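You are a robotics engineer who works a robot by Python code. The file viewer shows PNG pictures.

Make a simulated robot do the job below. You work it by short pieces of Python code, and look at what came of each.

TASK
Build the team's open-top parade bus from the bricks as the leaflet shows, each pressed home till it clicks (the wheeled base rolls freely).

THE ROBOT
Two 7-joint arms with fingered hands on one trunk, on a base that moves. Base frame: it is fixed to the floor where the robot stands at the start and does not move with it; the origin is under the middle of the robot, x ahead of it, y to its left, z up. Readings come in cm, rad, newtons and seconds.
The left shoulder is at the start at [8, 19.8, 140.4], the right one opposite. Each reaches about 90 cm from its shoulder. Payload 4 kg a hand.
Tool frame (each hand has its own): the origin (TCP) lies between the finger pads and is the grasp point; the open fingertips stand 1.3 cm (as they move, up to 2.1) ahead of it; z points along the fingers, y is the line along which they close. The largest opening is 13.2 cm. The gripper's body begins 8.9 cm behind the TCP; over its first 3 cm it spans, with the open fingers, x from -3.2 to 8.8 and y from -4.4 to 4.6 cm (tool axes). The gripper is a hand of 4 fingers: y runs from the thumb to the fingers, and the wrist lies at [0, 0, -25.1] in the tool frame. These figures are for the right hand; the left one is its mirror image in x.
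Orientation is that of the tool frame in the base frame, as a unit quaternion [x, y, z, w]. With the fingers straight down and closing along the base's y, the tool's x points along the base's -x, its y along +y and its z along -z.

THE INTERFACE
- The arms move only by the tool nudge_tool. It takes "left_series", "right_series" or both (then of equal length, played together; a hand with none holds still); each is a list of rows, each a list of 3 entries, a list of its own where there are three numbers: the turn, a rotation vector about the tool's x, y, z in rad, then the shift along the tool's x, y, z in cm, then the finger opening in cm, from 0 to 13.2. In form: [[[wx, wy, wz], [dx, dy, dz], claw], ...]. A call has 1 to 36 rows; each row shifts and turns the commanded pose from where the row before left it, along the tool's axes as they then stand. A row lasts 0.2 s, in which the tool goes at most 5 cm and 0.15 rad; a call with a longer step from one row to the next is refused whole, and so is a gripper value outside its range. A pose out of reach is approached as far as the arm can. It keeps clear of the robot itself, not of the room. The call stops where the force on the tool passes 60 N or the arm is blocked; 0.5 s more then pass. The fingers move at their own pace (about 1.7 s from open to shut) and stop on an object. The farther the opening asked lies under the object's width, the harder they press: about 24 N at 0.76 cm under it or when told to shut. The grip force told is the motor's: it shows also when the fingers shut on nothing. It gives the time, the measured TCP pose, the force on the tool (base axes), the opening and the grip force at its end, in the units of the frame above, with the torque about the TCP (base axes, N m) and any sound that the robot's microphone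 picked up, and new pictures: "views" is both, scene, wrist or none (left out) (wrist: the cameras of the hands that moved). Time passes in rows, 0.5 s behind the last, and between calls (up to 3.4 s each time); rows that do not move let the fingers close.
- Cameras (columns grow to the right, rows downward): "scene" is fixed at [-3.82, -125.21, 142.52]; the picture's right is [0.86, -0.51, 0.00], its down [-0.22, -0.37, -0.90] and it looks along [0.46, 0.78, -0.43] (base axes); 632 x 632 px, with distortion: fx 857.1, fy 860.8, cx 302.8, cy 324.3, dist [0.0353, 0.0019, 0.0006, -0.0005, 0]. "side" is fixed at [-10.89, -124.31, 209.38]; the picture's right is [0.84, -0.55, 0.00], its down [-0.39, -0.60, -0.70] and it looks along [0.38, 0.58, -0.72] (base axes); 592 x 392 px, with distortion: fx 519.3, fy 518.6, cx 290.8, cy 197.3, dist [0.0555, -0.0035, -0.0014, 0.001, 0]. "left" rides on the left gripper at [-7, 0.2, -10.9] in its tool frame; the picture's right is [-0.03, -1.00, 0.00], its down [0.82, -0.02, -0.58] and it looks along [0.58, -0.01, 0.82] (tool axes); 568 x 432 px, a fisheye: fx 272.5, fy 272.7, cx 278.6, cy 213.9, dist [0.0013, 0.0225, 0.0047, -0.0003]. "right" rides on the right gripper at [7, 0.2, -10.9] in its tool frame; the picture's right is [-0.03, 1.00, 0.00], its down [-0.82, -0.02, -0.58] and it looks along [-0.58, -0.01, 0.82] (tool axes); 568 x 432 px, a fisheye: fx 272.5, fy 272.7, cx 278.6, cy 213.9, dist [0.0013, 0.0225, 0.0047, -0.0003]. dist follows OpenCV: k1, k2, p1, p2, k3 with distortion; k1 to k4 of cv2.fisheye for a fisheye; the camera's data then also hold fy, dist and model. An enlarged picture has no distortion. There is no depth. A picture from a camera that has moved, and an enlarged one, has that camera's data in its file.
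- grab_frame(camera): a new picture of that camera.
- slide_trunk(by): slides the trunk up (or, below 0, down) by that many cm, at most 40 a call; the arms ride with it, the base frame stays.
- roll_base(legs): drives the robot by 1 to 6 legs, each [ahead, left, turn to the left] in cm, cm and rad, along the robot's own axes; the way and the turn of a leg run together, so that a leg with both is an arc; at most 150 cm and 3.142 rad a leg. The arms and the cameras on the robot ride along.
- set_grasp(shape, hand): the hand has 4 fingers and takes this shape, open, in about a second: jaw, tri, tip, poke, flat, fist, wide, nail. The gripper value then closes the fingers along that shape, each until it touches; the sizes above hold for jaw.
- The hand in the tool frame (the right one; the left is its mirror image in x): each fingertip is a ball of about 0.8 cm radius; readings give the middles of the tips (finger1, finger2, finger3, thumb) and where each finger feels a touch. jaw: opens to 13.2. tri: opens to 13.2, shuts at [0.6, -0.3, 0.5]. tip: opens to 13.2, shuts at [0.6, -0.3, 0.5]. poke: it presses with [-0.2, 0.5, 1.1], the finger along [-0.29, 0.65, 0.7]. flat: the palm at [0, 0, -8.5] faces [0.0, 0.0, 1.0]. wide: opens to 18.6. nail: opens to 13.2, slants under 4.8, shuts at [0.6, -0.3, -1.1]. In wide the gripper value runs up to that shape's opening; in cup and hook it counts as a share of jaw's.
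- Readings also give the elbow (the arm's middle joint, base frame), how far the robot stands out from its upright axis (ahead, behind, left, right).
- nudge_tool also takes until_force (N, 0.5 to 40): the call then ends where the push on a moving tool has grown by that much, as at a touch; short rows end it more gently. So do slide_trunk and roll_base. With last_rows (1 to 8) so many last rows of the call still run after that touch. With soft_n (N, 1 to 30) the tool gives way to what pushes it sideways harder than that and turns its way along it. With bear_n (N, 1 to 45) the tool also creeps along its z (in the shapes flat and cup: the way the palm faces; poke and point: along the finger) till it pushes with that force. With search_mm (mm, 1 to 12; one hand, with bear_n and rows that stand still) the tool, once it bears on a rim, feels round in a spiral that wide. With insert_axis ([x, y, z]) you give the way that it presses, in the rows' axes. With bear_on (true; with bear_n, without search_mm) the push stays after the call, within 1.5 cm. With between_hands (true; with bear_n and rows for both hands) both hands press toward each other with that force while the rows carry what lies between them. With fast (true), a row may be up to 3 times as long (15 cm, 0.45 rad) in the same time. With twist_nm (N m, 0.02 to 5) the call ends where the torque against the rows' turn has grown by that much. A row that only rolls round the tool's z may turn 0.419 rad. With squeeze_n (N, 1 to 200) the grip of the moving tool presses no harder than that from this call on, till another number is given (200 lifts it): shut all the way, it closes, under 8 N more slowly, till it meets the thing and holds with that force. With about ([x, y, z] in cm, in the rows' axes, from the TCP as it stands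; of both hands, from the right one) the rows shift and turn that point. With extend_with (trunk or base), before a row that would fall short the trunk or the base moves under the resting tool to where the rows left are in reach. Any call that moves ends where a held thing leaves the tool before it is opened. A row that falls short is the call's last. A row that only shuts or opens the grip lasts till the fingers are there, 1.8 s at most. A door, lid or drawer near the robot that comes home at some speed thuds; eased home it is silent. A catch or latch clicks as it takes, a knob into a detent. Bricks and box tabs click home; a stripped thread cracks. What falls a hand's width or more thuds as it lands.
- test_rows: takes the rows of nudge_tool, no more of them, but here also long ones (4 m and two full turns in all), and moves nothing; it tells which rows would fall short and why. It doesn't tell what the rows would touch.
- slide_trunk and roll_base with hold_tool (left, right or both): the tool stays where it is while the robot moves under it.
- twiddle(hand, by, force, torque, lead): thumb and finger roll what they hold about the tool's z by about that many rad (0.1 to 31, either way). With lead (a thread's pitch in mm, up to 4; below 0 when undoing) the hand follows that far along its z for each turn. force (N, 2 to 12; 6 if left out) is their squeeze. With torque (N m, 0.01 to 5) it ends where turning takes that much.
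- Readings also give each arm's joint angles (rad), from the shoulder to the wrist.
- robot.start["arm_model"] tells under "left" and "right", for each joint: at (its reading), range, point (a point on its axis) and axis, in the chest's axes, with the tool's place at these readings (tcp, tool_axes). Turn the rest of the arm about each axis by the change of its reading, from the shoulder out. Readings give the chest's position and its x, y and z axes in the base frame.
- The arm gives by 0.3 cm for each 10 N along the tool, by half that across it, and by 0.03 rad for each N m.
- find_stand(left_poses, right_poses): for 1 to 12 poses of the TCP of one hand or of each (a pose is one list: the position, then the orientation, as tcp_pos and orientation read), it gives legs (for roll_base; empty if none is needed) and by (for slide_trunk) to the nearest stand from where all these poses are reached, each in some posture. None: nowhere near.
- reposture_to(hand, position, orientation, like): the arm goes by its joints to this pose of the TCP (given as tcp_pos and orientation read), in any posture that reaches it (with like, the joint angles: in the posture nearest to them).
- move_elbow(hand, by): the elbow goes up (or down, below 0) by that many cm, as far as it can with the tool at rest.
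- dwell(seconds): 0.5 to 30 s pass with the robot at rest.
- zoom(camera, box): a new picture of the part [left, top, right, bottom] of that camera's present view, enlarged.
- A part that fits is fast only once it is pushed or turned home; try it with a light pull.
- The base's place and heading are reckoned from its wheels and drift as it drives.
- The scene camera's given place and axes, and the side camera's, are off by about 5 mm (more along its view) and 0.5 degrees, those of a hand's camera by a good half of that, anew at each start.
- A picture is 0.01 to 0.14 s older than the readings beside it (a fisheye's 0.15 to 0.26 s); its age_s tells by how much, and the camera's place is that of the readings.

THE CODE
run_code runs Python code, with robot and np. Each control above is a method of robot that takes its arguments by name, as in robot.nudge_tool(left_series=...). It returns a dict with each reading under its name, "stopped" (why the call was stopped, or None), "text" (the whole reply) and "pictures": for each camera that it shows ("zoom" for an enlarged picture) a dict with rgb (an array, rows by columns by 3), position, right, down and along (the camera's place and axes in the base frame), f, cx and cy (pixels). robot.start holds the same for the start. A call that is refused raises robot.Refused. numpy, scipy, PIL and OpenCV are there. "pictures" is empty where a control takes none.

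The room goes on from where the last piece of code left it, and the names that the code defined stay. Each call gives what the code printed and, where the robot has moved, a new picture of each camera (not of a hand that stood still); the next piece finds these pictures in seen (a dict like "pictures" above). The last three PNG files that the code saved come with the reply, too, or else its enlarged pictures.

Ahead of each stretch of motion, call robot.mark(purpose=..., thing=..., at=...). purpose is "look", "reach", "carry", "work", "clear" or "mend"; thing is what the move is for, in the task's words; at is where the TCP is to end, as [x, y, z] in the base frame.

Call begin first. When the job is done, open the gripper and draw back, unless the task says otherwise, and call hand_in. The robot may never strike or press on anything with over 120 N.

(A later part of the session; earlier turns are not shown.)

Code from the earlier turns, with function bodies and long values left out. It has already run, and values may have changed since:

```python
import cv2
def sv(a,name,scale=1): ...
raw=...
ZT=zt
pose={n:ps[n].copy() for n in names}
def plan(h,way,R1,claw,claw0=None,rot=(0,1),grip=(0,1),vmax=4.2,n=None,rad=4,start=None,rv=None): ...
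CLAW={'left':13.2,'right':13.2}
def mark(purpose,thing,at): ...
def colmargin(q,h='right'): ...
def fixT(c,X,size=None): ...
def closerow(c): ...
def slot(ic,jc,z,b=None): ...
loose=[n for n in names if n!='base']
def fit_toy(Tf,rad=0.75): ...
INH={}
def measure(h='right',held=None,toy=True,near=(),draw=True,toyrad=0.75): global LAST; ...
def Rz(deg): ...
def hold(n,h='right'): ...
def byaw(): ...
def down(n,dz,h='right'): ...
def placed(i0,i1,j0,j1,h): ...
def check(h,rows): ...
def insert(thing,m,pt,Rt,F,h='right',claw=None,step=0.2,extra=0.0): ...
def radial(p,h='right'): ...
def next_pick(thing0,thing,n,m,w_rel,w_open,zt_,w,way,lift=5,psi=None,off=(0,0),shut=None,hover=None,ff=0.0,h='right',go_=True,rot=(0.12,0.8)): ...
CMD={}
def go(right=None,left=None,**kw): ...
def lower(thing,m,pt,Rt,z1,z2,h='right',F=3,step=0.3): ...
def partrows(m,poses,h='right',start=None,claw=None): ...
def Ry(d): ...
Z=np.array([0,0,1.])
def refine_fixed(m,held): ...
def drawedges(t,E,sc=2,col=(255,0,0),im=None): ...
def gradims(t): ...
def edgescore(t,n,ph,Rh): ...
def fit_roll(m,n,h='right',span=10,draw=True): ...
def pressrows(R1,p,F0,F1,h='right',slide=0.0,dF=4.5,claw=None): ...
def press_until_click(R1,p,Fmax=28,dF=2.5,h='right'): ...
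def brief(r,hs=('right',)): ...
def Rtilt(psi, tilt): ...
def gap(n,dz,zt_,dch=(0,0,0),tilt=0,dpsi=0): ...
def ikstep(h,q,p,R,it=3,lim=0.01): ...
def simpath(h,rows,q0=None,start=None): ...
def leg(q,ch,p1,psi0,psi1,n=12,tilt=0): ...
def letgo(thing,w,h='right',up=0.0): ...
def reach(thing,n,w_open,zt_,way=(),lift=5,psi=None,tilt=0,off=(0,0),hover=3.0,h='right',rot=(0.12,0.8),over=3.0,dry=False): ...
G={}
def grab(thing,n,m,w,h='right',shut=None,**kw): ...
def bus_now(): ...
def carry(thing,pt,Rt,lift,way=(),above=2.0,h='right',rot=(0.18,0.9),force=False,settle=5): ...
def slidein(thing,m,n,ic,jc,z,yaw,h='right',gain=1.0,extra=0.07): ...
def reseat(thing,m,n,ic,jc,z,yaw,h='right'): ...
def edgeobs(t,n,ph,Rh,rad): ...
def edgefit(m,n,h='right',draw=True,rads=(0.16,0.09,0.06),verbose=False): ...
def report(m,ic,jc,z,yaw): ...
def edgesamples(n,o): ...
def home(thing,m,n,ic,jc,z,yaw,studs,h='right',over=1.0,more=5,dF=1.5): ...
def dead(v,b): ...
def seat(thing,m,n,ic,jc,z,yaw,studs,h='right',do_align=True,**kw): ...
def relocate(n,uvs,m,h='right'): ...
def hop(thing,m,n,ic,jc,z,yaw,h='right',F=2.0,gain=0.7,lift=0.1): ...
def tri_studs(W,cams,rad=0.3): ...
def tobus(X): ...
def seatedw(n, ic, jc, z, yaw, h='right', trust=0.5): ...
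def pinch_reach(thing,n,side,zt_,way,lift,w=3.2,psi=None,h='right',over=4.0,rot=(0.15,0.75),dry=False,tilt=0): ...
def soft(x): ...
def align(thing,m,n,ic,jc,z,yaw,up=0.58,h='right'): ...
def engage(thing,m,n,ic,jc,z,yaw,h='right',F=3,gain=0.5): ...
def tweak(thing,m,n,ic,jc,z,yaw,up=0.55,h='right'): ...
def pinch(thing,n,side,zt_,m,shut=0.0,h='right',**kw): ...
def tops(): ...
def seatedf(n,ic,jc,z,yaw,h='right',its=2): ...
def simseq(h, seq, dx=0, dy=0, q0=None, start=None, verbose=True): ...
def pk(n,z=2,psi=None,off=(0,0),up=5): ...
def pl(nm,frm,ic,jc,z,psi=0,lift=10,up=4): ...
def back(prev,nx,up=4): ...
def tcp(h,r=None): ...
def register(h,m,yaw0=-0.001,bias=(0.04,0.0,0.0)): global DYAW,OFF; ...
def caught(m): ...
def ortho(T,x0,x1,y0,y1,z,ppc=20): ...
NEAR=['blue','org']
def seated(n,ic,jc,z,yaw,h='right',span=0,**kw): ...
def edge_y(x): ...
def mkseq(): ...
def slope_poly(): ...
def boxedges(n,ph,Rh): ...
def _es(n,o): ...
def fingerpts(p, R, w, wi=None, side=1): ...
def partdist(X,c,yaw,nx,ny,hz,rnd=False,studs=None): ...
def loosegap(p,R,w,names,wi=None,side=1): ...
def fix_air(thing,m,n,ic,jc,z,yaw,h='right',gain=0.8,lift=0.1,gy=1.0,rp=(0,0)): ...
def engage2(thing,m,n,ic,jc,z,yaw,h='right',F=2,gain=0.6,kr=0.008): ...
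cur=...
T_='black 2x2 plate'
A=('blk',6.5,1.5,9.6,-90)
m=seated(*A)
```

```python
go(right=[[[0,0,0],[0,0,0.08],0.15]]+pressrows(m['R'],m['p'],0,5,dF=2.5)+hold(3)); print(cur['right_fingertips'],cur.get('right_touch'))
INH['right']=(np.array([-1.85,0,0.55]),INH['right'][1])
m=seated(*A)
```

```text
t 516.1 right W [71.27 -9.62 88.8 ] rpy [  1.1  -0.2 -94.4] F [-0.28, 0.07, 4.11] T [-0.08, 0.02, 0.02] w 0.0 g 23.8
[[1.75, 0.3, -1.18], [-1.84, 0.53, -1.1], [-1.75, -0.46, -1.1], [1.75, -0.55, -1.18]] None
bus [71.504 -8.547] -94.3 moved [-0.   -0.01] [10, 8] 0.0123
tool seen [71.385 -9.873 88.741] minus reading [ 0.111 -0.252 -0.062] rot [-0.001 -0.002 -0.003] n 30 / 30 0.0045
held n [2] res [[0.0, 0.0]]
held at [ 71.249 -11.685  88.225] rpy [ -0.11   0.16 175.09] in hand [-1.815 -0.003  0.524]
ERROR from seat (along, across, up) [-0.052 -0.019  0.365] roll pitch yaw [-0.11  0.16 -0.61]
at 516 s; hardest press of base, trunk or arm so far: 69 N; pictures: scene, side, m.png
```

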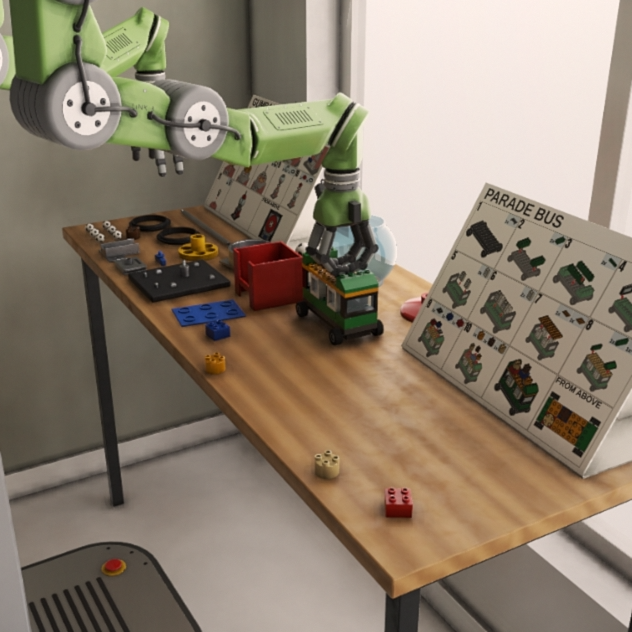

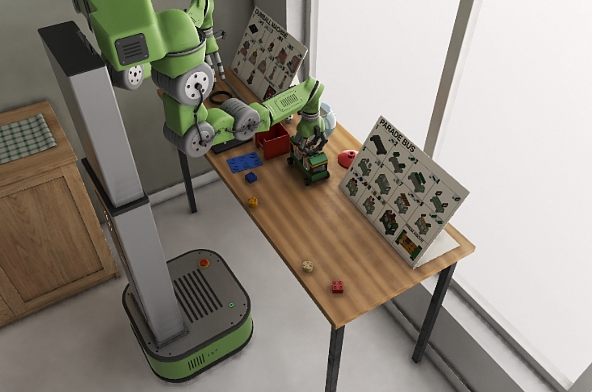

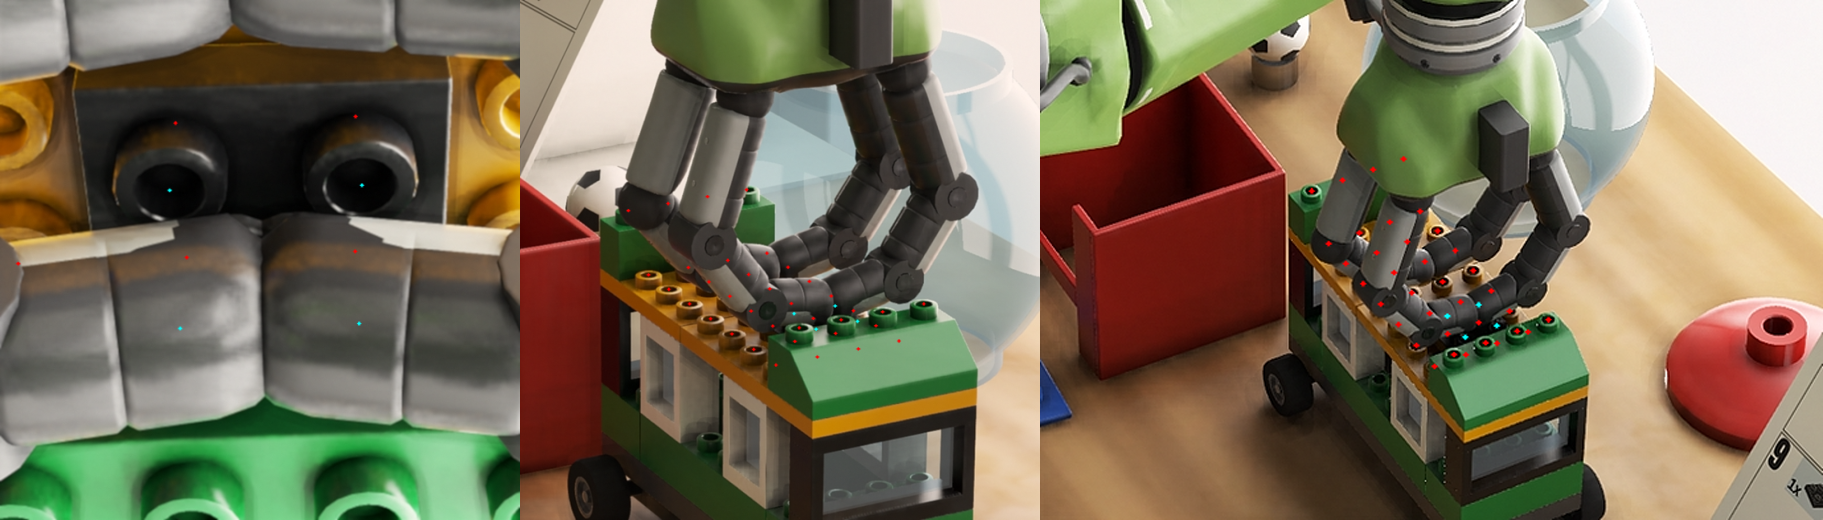

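```python
m=home(T_,m,*A,4,over=1.5,more=7,dF=1.8); print(cur['right_fingertips'])
```

```text
t 517.8 right W [71.41 -9.74 88.39] rpy [  1.1  -0.3 -94.4] F [-0.31, 0.08, 10.64] T [-0.2, 0.03, -0.02] w 0.0 g 23.7
t 518.5 right W [71.41 -9.75 88.38] rpy [  1.3  -0.3 -94.4] F [0.46, 0.19, 11.25] T [-0.2, 0.05, 0.03] w 0.0 g 24.3
  > heard: click
bus [71.501 -8.542] -94.29 moved [-0.003  0.005] [10, 7] 0.0117
tool seen [71.384 -9.871 88.405] minus reading [-0.03  -0.121  0.023] rot [-0.001 -0.003 -0.003] n 28 / 28 0.0051
held n [2] res [[0.0, 0.0]]
held at [ 71.258 -11.702  87.91 ] rpy [ -0.04   0.38 175.44] in hand [-1.832  0.008  0.506]
ERROR from seat (along, across, up) [-0.03  -0.006  0.05 ] roll pitch yaw [-0.04  0.38 -0.27]
CLICK
[[1.75, 0.3, -1.18], [-1.84, 0.53, -1.1], [-1.75, -0.46, -1.1], [1.75, -0.55, -1.18]]
at 519 s; hardest press of base, trunk or arm so far: 69 N; pictures: scene, right, side, m.png
```

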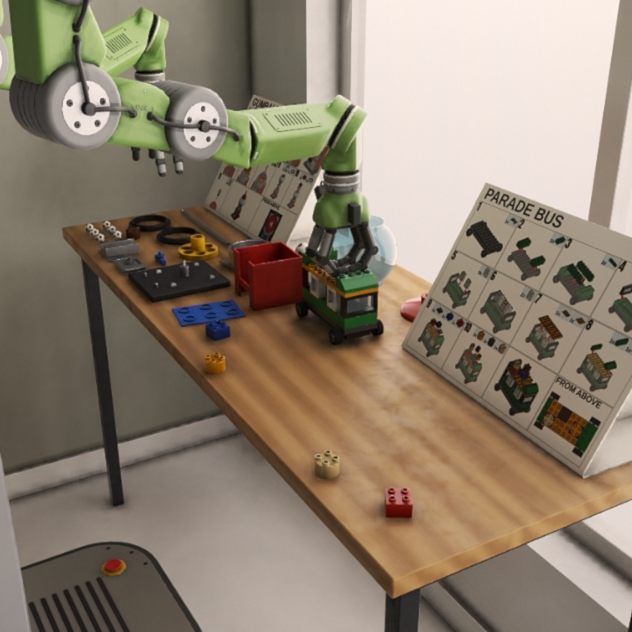

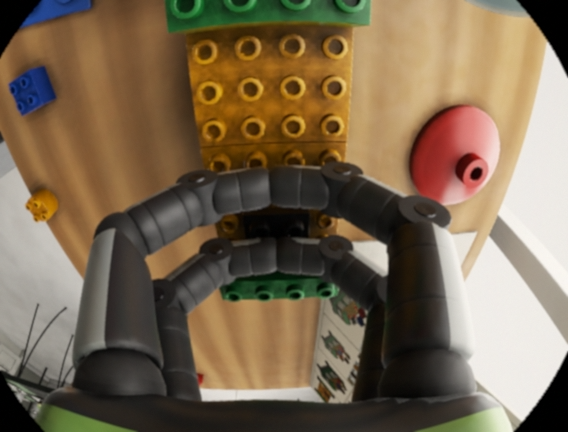

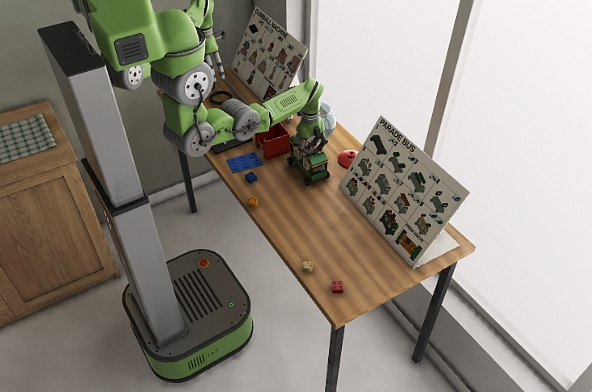

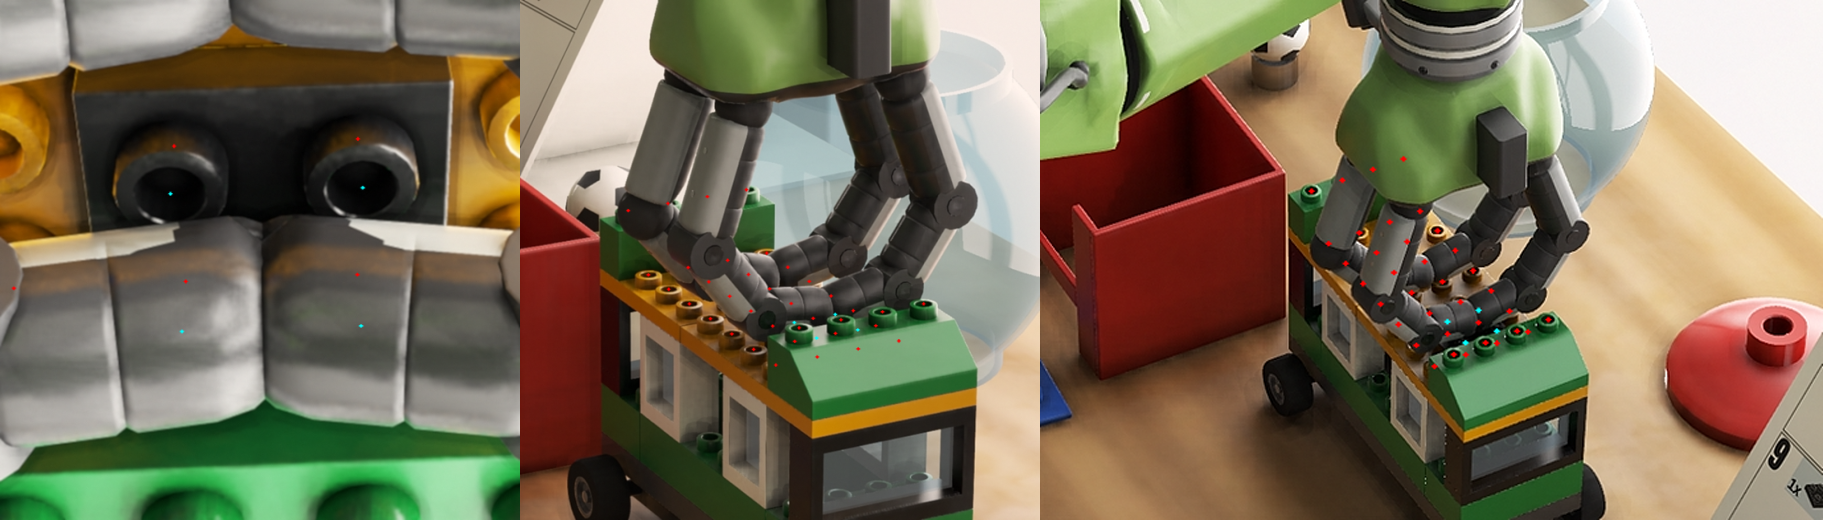

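```python
F=cur['right_mean force']; p,R=tcp('right')
placed(6,7,1,2,0.64); INH.pop('right',None); CMD.pop('right',None)
un=pressrows(R,p,F[2],0,dF=6)
w1=np.array([64.0,-30.0,ZT+15.0])
rows=un+[[[0,0,0],(R.T@(0.5*Z)).tolist(),0.15]]+plan('right',[p+[0,0,5.5],w1],Rtilt(-110,3),13.2,start=(p+0.5*Z,R),rot=(0.35,1),grip=(0.3,1.0),rad=2.5)
if check('right',rows):
    mark('reach','red 2x2 brick',w1); go(right=rows)
    cur=robot.set_grasp(shape='jaw',hand='right'); CLAW['right']=13.2; CMD.clear(); brief(cur)
    b=pose['base'].copy(); ctr=slot(4.5,1.5,11); Tf=[fixT('scene',ctr),fixT('side',ctr)]; b,k,e_=fit_toy(Tf); print(b,k,e_); pose['base']=b
    sv(np.hstack([cv2.resize(t['rgb'],(800,800)) for t in Tf]),'a.png'); print({k:v for k,v in tops().items() if k[0] in(6,7) and k[1] in(1,2)})
```

```text
12 rows; column gap 3.9 joint margin 0.14 3 every row is in reach
t 521.4 right W [ 64.02 -30.18  93.34] rpy [  -0.4   -2.9 -109.7] F [-0.6, -0.2, 0.3] T [-0.02, 0.01, -0.04] w 5.64 g 0.1
t 522.3 right W [ 64.02 -30.18  93.32] rpy [  -0.5   -3.  -109.6] F [-0.9, -0.2, -0.1] T [-0.06, -0.02, 0.01] w 12.99 g 0.1
[71.488 -8.667 -1.646] [12, 24] 0.010072111418854852
{(6, 1): [None, [-0.01, 0.0]], (6, 2): [None, [-0.05, 0.01]], (7, 1): [None, [-0.01, 0.01]], (7, 2): [None, None]}
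at 522 s; hardest press of base, trunk or arm so far: 69 N; pictures: scene, right, side, a.png
```

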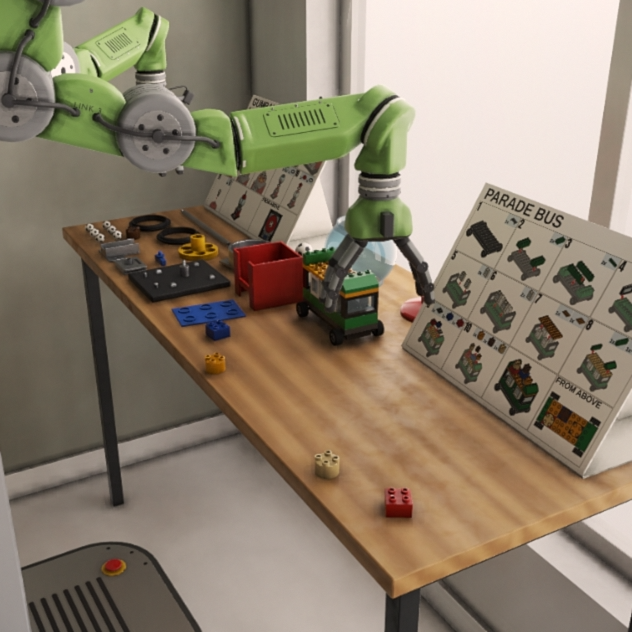

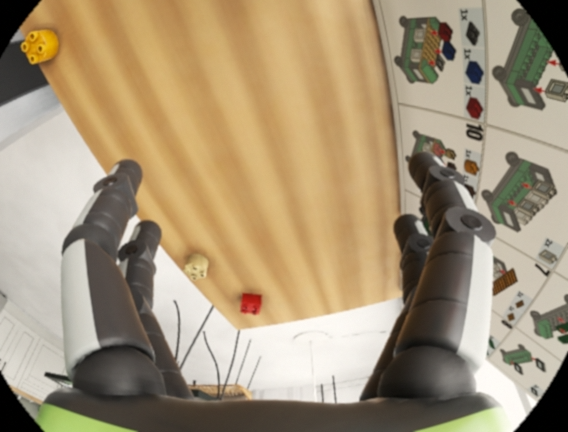

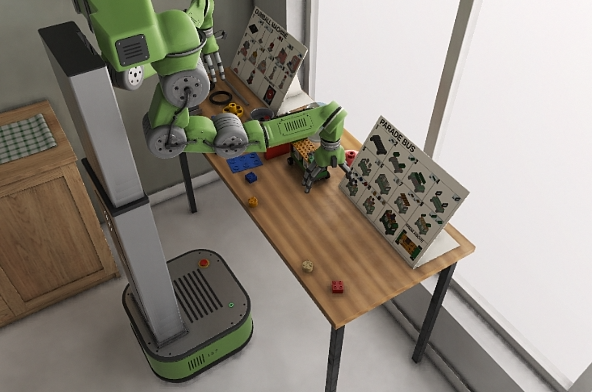

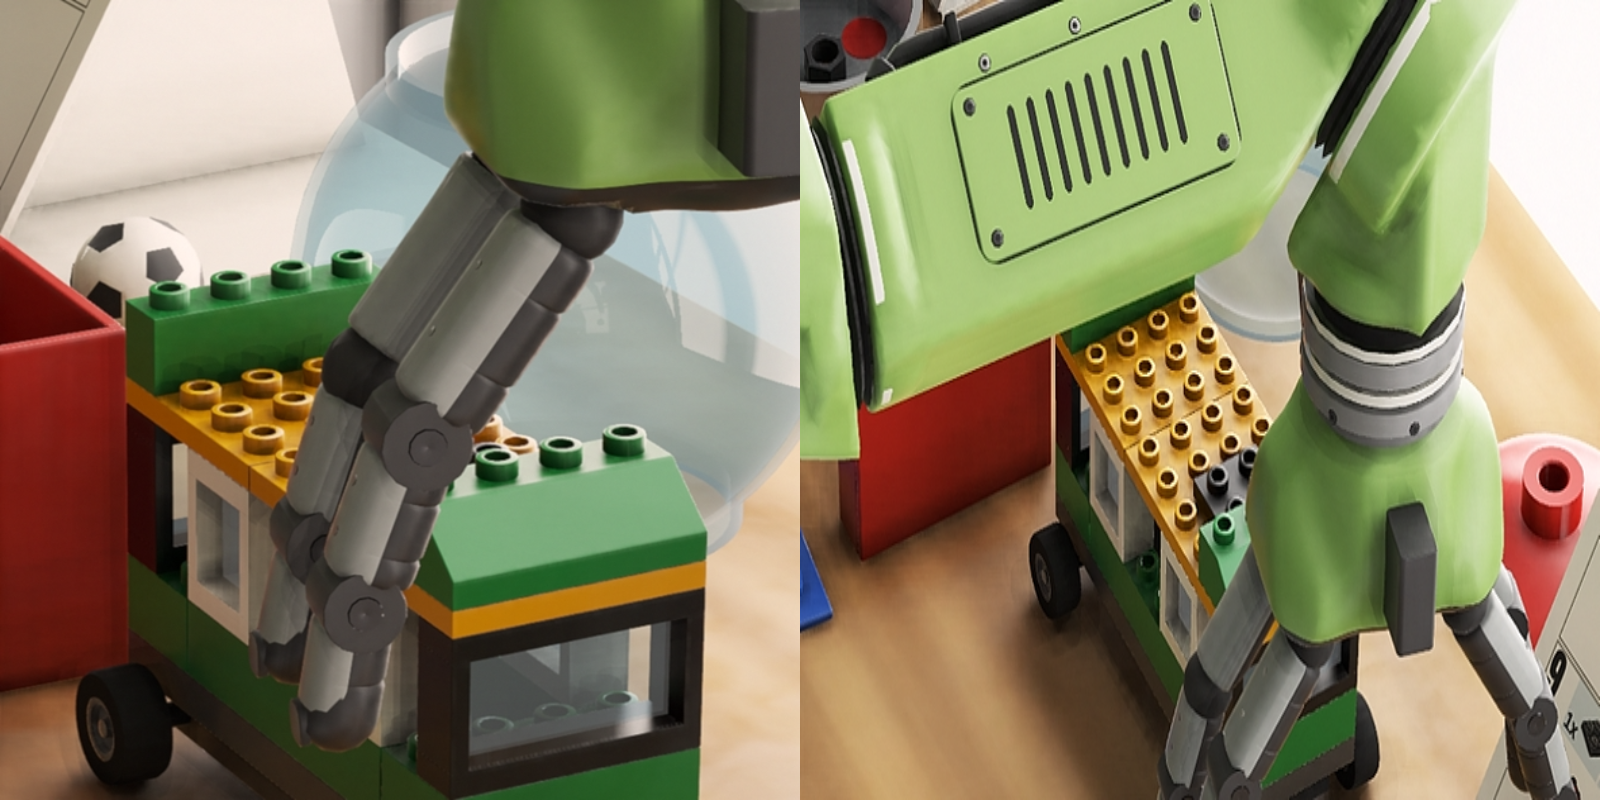

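```python
def pin_reach(thing,n,side,ztip,way,psi,tilt,w=4.4,h='right',lift=0,over=3.0,rot=(0.05,0.7),grip=(0.0,0.55),dry=False,up=0.25,settle=4):
    Rg=Rtilt(psi,tilt); p,R=tcp(h); g=np.r_[pose[n][:2],ZT+ztip]-Rg@np.array([1.8*side,0,0.48]); G[h]=(g,Rg)
    rows=plan(h,([p+[0,0,lift]] if lift else [])+list(way)+[g+[0,0,over+2.5],g+[0,0,up]],Rg,w,rot=rot,grip=grip,rad=3)+[[[0,0,0],[0,0,0],w]]*settle
    if not check(h,rows) or dry: print('NOT MOVED'); return False
    mark('reach',thing,g); go(**{h:rows}); print('gap',round(colmargin(cur[h+'_joint angles'],h),1),cur[h+'_joint angles']); return not cur['stopped']
def pin_err(n,side,ztip,m): return m['R'].T@(np.r_[pose[n][:2],ZT+ztip]-m['p'])-np.array([1.8*side,0,0.48])
def pin(thing,n,side,ztip,m,h='right',nrows=8,**kw):
    e=pin_err(n,side,ztip,m); print('shift',e); d=soft(e); w=CLAW[h]
    mark('reach',thing,G[h][0]); go(**{h:[[[0,0,0],(d/2).tolist(),w]]*2+[[[0,0,0],[0,0,0],w-0.4]]+closerow(0.0)*nrows},**kw)
    p1=m['p']+m['R']@e; INH[h]=(m['R'].T@(np.r_[pose[n][:2],ZT]-p1),m['R'].T@Rz(np.degrees(pose[n][2])))
    if n in loose: loose.remove(n)
    print(cur[h+'_fingertips'],cur.get(h+'_touch'))
n='red'; T_='red 2x2 brick'
if pin_reach(T_,n,+1,1.4,[np.array([58,-46,ZT+11])],np.degrees(pose[n][2]),6):
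    m=measure('right',None,False,['tan','red']); print(pin_err(n,1,1.4,m))
```

```text
16 rows; column gap 4.1 joint margin 0.17 3 every row is in reach
t 526.2 right W [ 47.89 -58.13  80.44] rpy [   0.    -5.9 -122.2] F [0.04, -0.04, -0.05] T [-0.01, 0.01, -0.01] w 4.38 g 0.0
gap 9.2 [1.0, -0.042, 0.925, 0.473, 0.367, -1.56, 0.04]
tool seen [ 48.013 -58.294  80.517] minus reading [ 0.119 -0.166  0.074] rot [-0.002 -0.001 -0.003] n 8 / 8 0.0021
[0.173 0.193 0.176]
at 526 s; hardest press of base, trunk or arm so far: 69 N; pictures: scene, right, side, m.png
```

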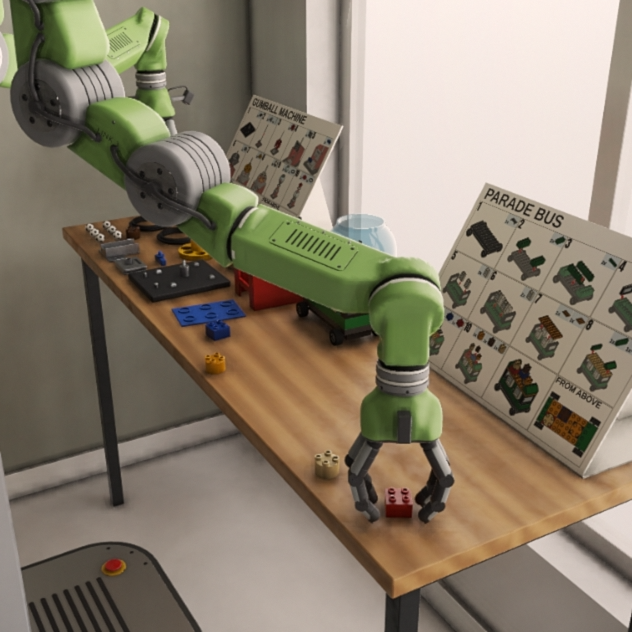

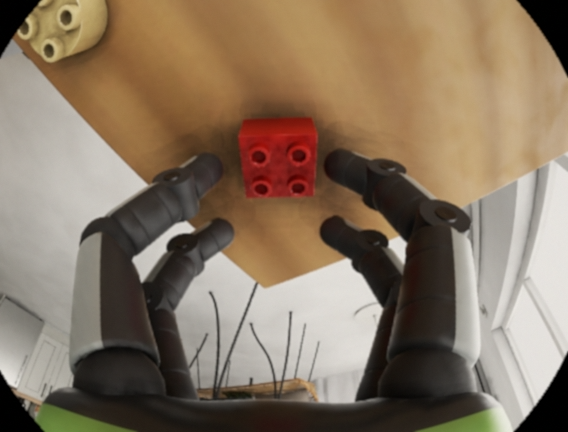

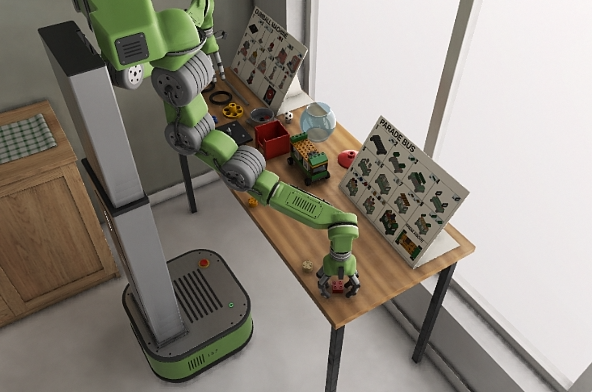

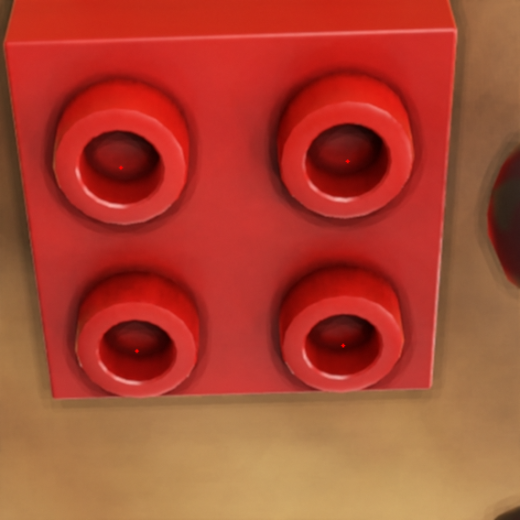

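```python
pin(T_,n,+1,1.42,m)
m=measure('right','red',False,['tan'])
```

```text
shift [0.171 0.194 0.156]
t 529.2 right W [ 48.15 -57.92  80.41] rpy [   0.2   -5.9 -122.2] F [0.0, -0.1, -0.09] T [-0.03, 0.02, -0.02] w 1.74 g 23.8
[[1.86, 2.11, 0.51], [-1.85, 0.58, 0.33], [-1.83, -0.45, 0.41], [1.96, -2.05, 0.39]] [[1.84, 1.7, 0.47], None, None, [1.9, -1.55, 0.45]]
tool seen [ 48.266 -58.155  80.353] minus reading [ 0.113 -0.239 -0.06 ] rot [-0.001  0.    -0.003] n 4 / 4 0.0024
held n [4] res [[0.0, 0.0, 0.0, 0.0]]
held at [ 49.176 -56.774  78.376] rpy [  -0.75    0.2  -122.07] in hand [1.849 0.023 1.796]
at 529 s; hardest press of base, trunk or arm so far: 69 N; pictures: scene, right, side, m.png
```

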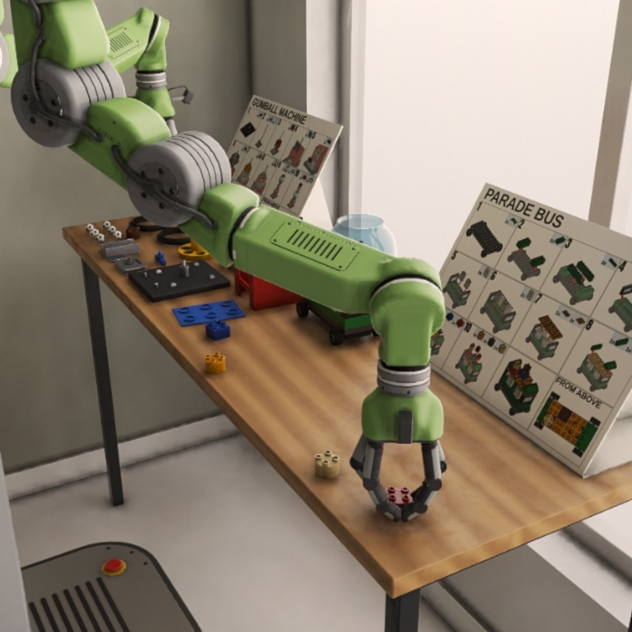

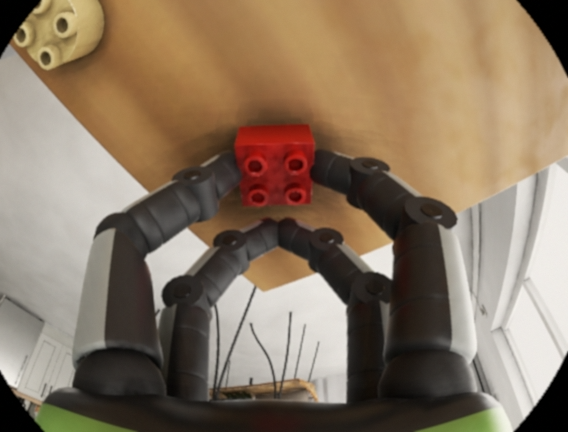

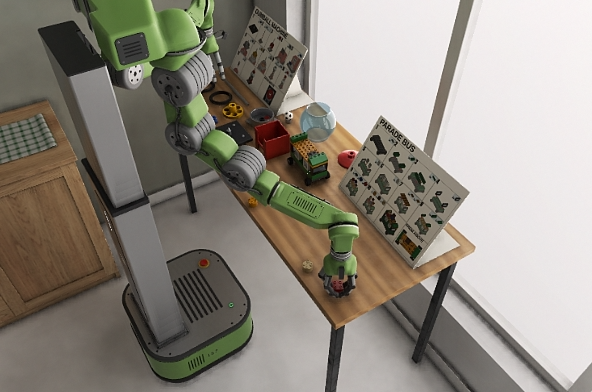

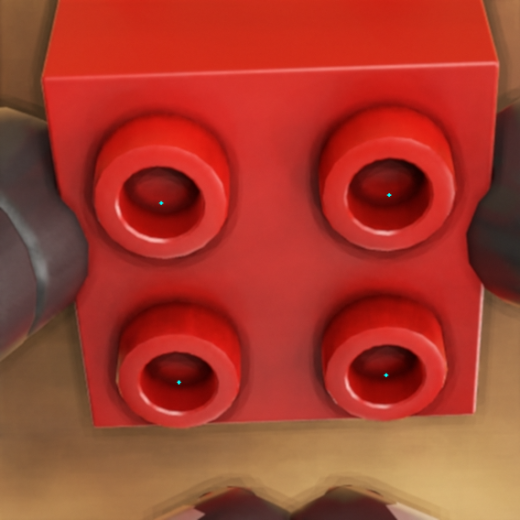

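```python
A=('red',1.5,0.5,9.6,0)
if carry(T_,slot(1.5+0.22,0.5,9.6+1.1),Rz(byaw()),8,way=[np.array([60,-40,ZT+14]),np.array([65,-18,ZT+17])],above=3.2,settle=8,rot=(0.15,0.8)):
    m=seated(*A)
```

```text
27 rows; column gap 1.8 joint margin 0.07 3 every row is in reach
t 535.4 right W [70.48 -5.87 90.85] rpy [  1.   -6.  -95.1] F [0.05, -0.05, -0.11] T [-0.03, 0.04, -0.02] w 1.71 g 24.2
bus [71.492 -8.675] -94.27 moved [ 0.005 -0.008] [20, 21] 0.0119
tool seen [70.425 -5.867 90.929] minus reading [-0.053  0.007  0.077] rot [-0.001 -0.002  0.   ] n 23 / 23 0.0075
held n [4, 1, 2] res [[0.01, 0.002, 0.007, 0.004], [0.042], [0.023, 0.018]]
held at [70.636 -4.283 88.89 ] rpy [  0.57  -0.33 -94.93] in hand [1.804 0.031 1.859]
latest shift [ 0.029 -0.004 -0.005] [2, 2]
ERROR from seat (along, across, up) [0.486 0.449 1.024] roll pitch yaw [ 0.57 -0.33 -0.66]
at 535 s; hardest press of base, trunk or arm so far: 69 N; pictures: scene, right, side, m.png
```

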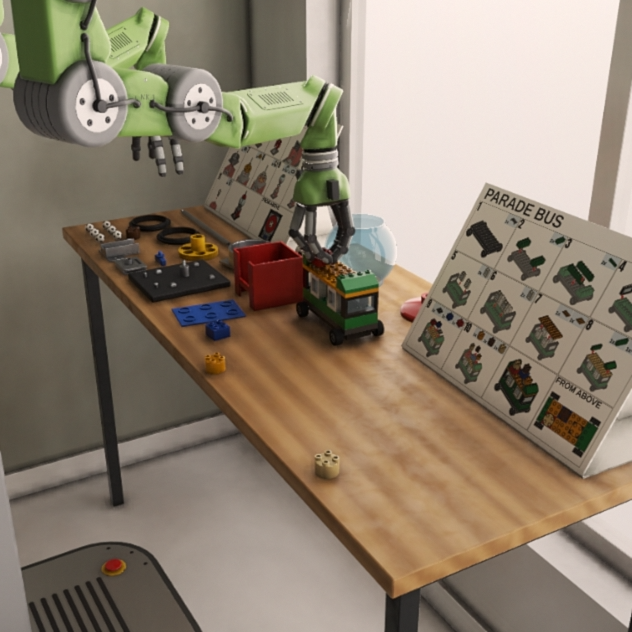

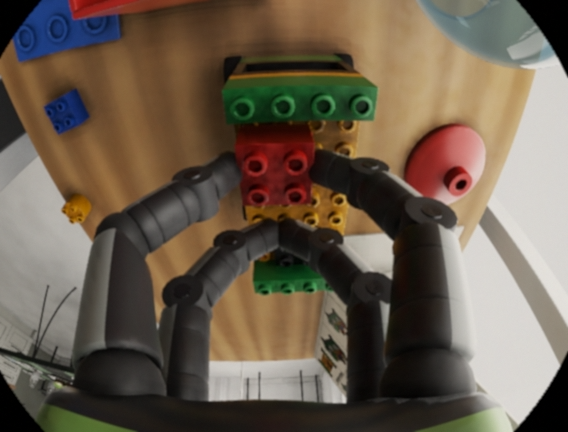

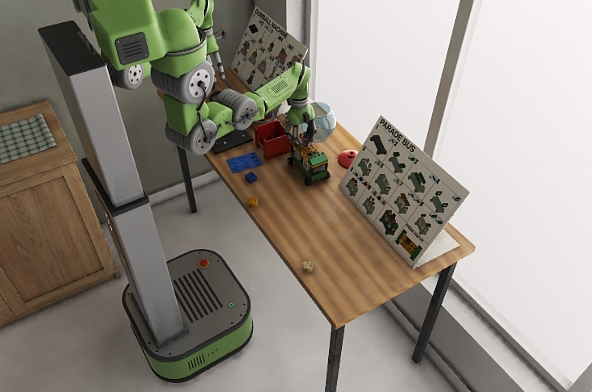

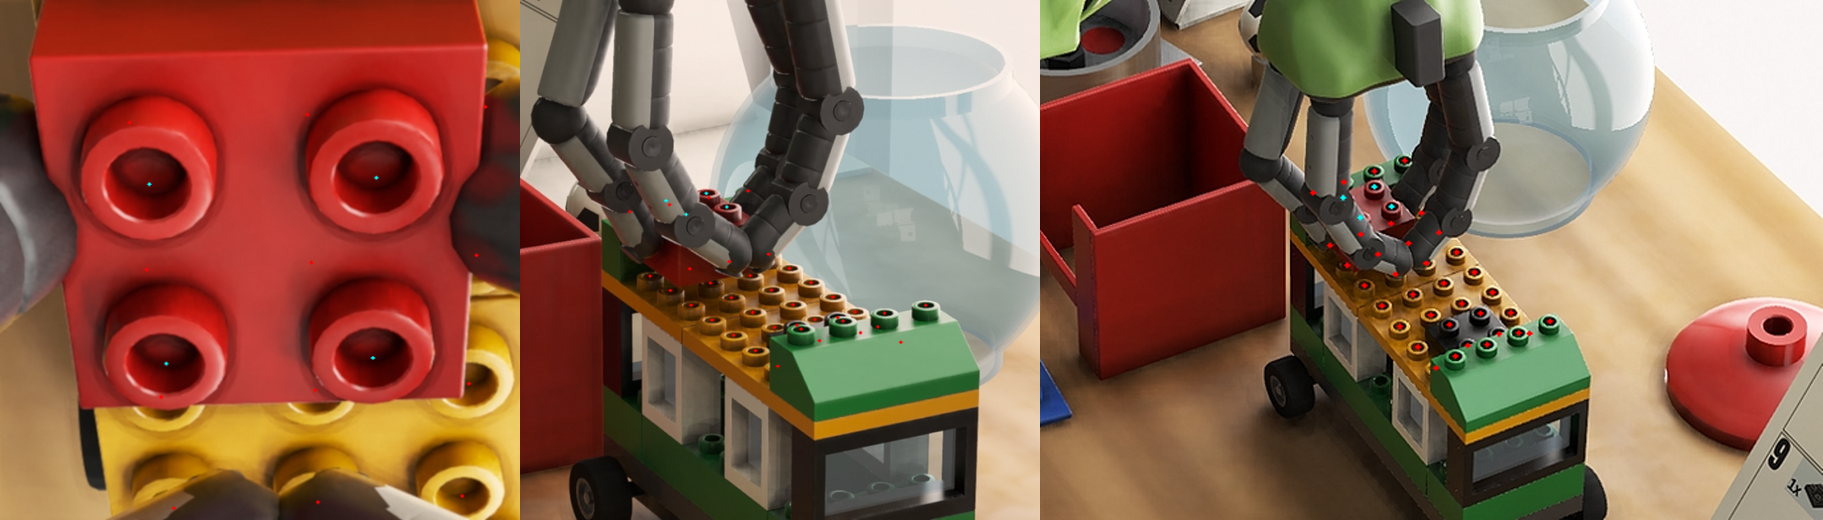

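```python
def seated(n,ic,jc,z,yaw,h='right',span=0,**kw):
    ed=raw[n][1]==1 or n in('slope','red','blue'); kw.setdefault('draw',not ed)
    m=measure(h,n,near=[k for k in NEAR if k!=n and k in loose],**kw)
    if ed: m=edgefit(m,n,h)
    return report(refine_fixed(m,n),ic,jc,z,yaw)
m=seated(*A)
m=align(T_,m,*A,up=0.6)
print(cur['right_joint angles'],colmargin(cur['right_joint angles']))
```

```text
bus [71.492 -8.675] -94.28 moved [-0. -0.] [19, 21] 0.0117
tool seen [70.425 -5.867 90.929] minus reading [-0.053  0.007  0.076] rot [-0.001 -0.002 -0.   ] n 23 / 23 0.0072
held n [4, 1, 2] res [[0.011, 0.002, 0.007, 0.003], [0.041], [0.024, 0.017]]
held at [70.637 -4.284 88.889] rpy [  0.6   -0.34 -94.94] in hand [1.803 0.033 1.859]
edge fit turn [-0.34  0.18  0.07] lag [ 0.046 -0.005 -0.008]
latest shift [ 0.033 -0.011 -0.009] [1, 2]
ERROR from seat (along, across, up) [0.475 0.434 1.027] roll pitch yaw [ 0.26 -0.16 -0.59]
t 536.9 right W [70.14 -5.74 90.54] rpy [  0.9  -6.1 -94.4] F [0.1, 0.36, -0.06] T [0.01, 0.0, 0.0] w 1.71 g 23.8
bus [71.493 -8.675] -94.28 moved [0.001 0.001] [18, 21] 0.0116
tool seen [70.213 -5.736 90.511] minus reading [ 0.076 -0.001 -0.032] rot [-0.001 -0.004 -0.002] n 25 / 25 0.0058
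held n [4, 2, 2] res [[0.003, 0.002, 0.002, 0.001], [0.012, 0.01], [0.019, 0.018]]
held at [70.414 -4.072 88.554] rpy [  0.58   0.2  -94.36] in hand [1.875 0.032 1.767]
edge fit turn [-0.05 -0.53  0.01] lag [-0.003  0.02   0.039]
latest shift [0.004 0.035 0.02 ] [2, 2]
ERROR from seat (along, across, up) [0.297 0.181 0.683] roll pitch yaw [ 0.53 -0.34 -0.07]
asked [-0.278  0.354 -0.299] [0.    0.    0.337] got [-0.238  0.197 -0.344]
[-0.354, -0.03, 1.223, 0.333, 0.501, -1.888, 1.035] 9.224639045820146
at 537 s; hardest press of base, trunk or arm so far: 69 N; pictures: scene, right, side, e.png
```

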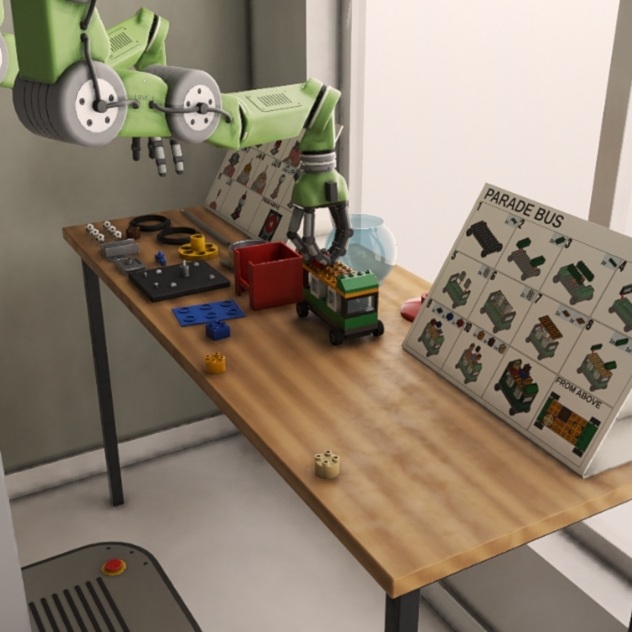

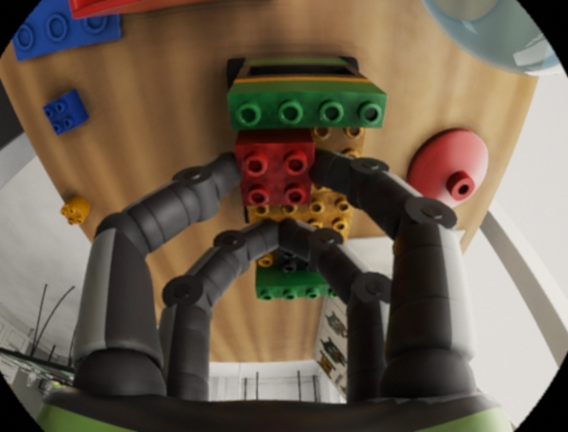

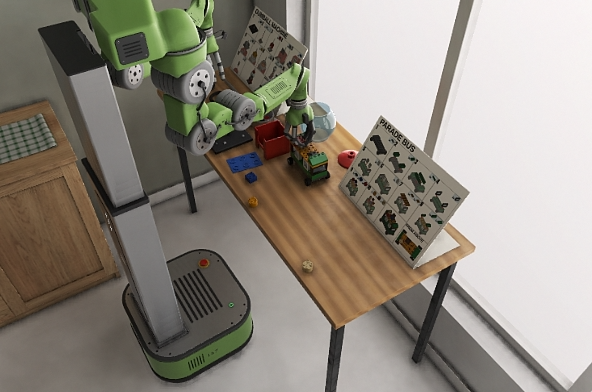

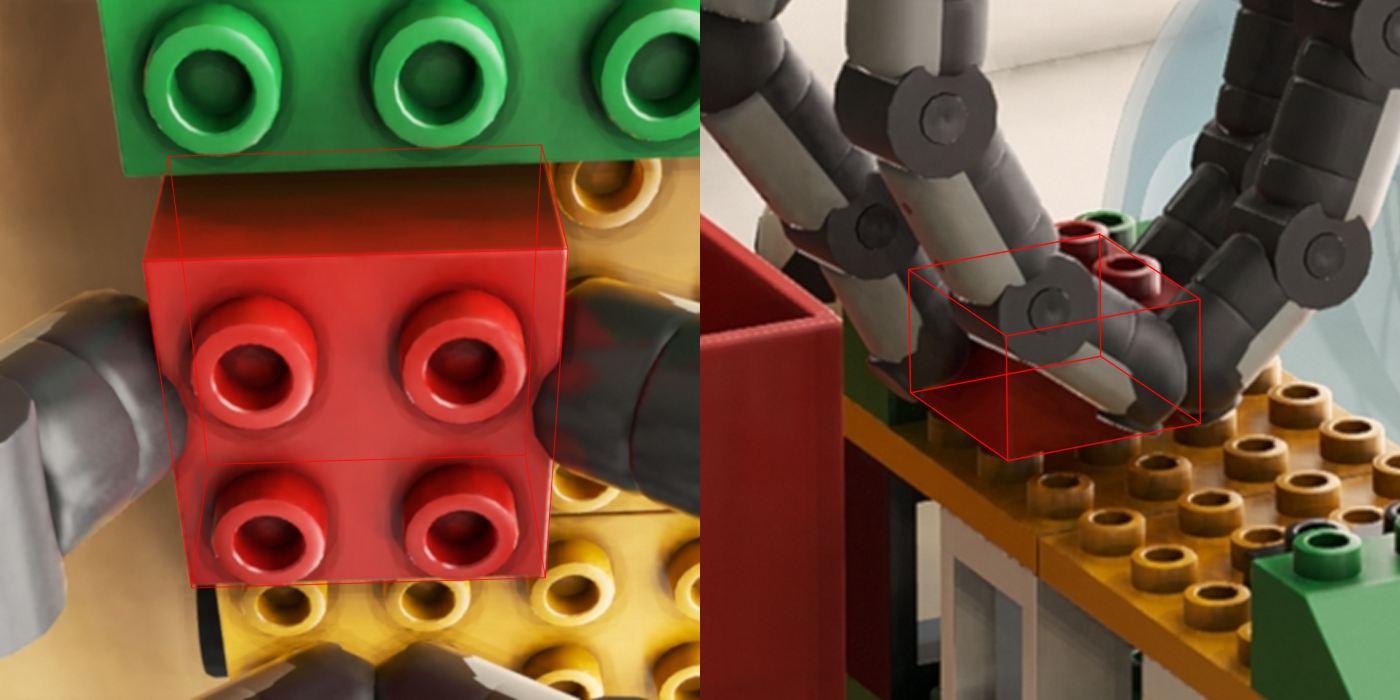

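```python
m=fix_air(T_,m,*A,gain=0.9,gy=0)
for k in range(2):
    if np.abs(m['err'][:2]).max()<=0.05: break
    m=fix_air(T_,m,*A,gain=0.8,gy=0)
if np.abs(m['err'][:2]).max()<=0.06: m=engage2(T_,m,*A)
```

```text
t 538.2 right W [70.   -5.38 90.68] rpy [  0.9  -6.1 -94.4] F [-0.01, 0.2, 0.06] T [-0.04, -0.01, 0.01] w 1.71 g 24.2
bus [71.493 -8.674] -94.3 moved [0.001 0.001] [19, 22] 0.0117
tool seen [70.064 -5.47  90.512] minus reading [ 0.068 -0.094 -0.171] rot [-0.001 -0.003 -0.002] n 23 / 23 0.0054
held n [4, 1, 2] res [[0.004, 0.002, 0.002, 0.002], [0.011], [0.014, 0.011]]
held at [70.266 -3.801 88.559] rpy [  0.63   0.25 -94.33] in hand [1.88  0.034 1.762]
edge fit turn [-0.06 -0.69  0.05] lag [-0.003  0.022  0.046]
latest shift [0.008 0.045 0.022] [1, 2]
ERROR from seat (along, across, up) [0.043 0.012 0.68 ] roll pitch yaw [ 0.57 -0.44  0.01]
asked [-0.142  0.279  0.   ] got [-0.146  0.267 -0.003]
t 539.5 right W [70.15 -5.29 90.13] rpy [  0.9  -6.  -94.4] F [-0.19, 0.28, 2.56] T [0.06, -0.01, 0.03] w 1.73 g 23.7
bus [71.478 -8.696] -94.2 moved [-0.015 -0.022] [19, 22] 0.0118
tool seen [70.037 -5.453 90.131] minus reading [-0.109 -0.168 -0.001] rot [-0.002 -0.004 -0.002] n 23 / 23 0.0063
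held n [4, 2, 2] res [[0.002, 0.002, 0.001, 0.002], [0.013, 0.008], [0.011, 0.017]]
held at [70.233 -3.796 88.203] rpy [  0.69  -0.14 -94.25] in hand [1.863 0.03  1.741]
edge fit turn [ 0.05 -0.11 -0.01] lag [0.002 0.002 0.004]
latest shift [ 0.008  0.017 -0.001] [2, 2]
ERROR from seat (along, across, up) [-0.004  0.008  0.335] roll pitch yaw [ 0.74 -0.25 -0.06]
CAUGHT
at 540 s; hardest press of base, trunk or arm so far: 69 N; pictures: scene, right, side, e.png
```

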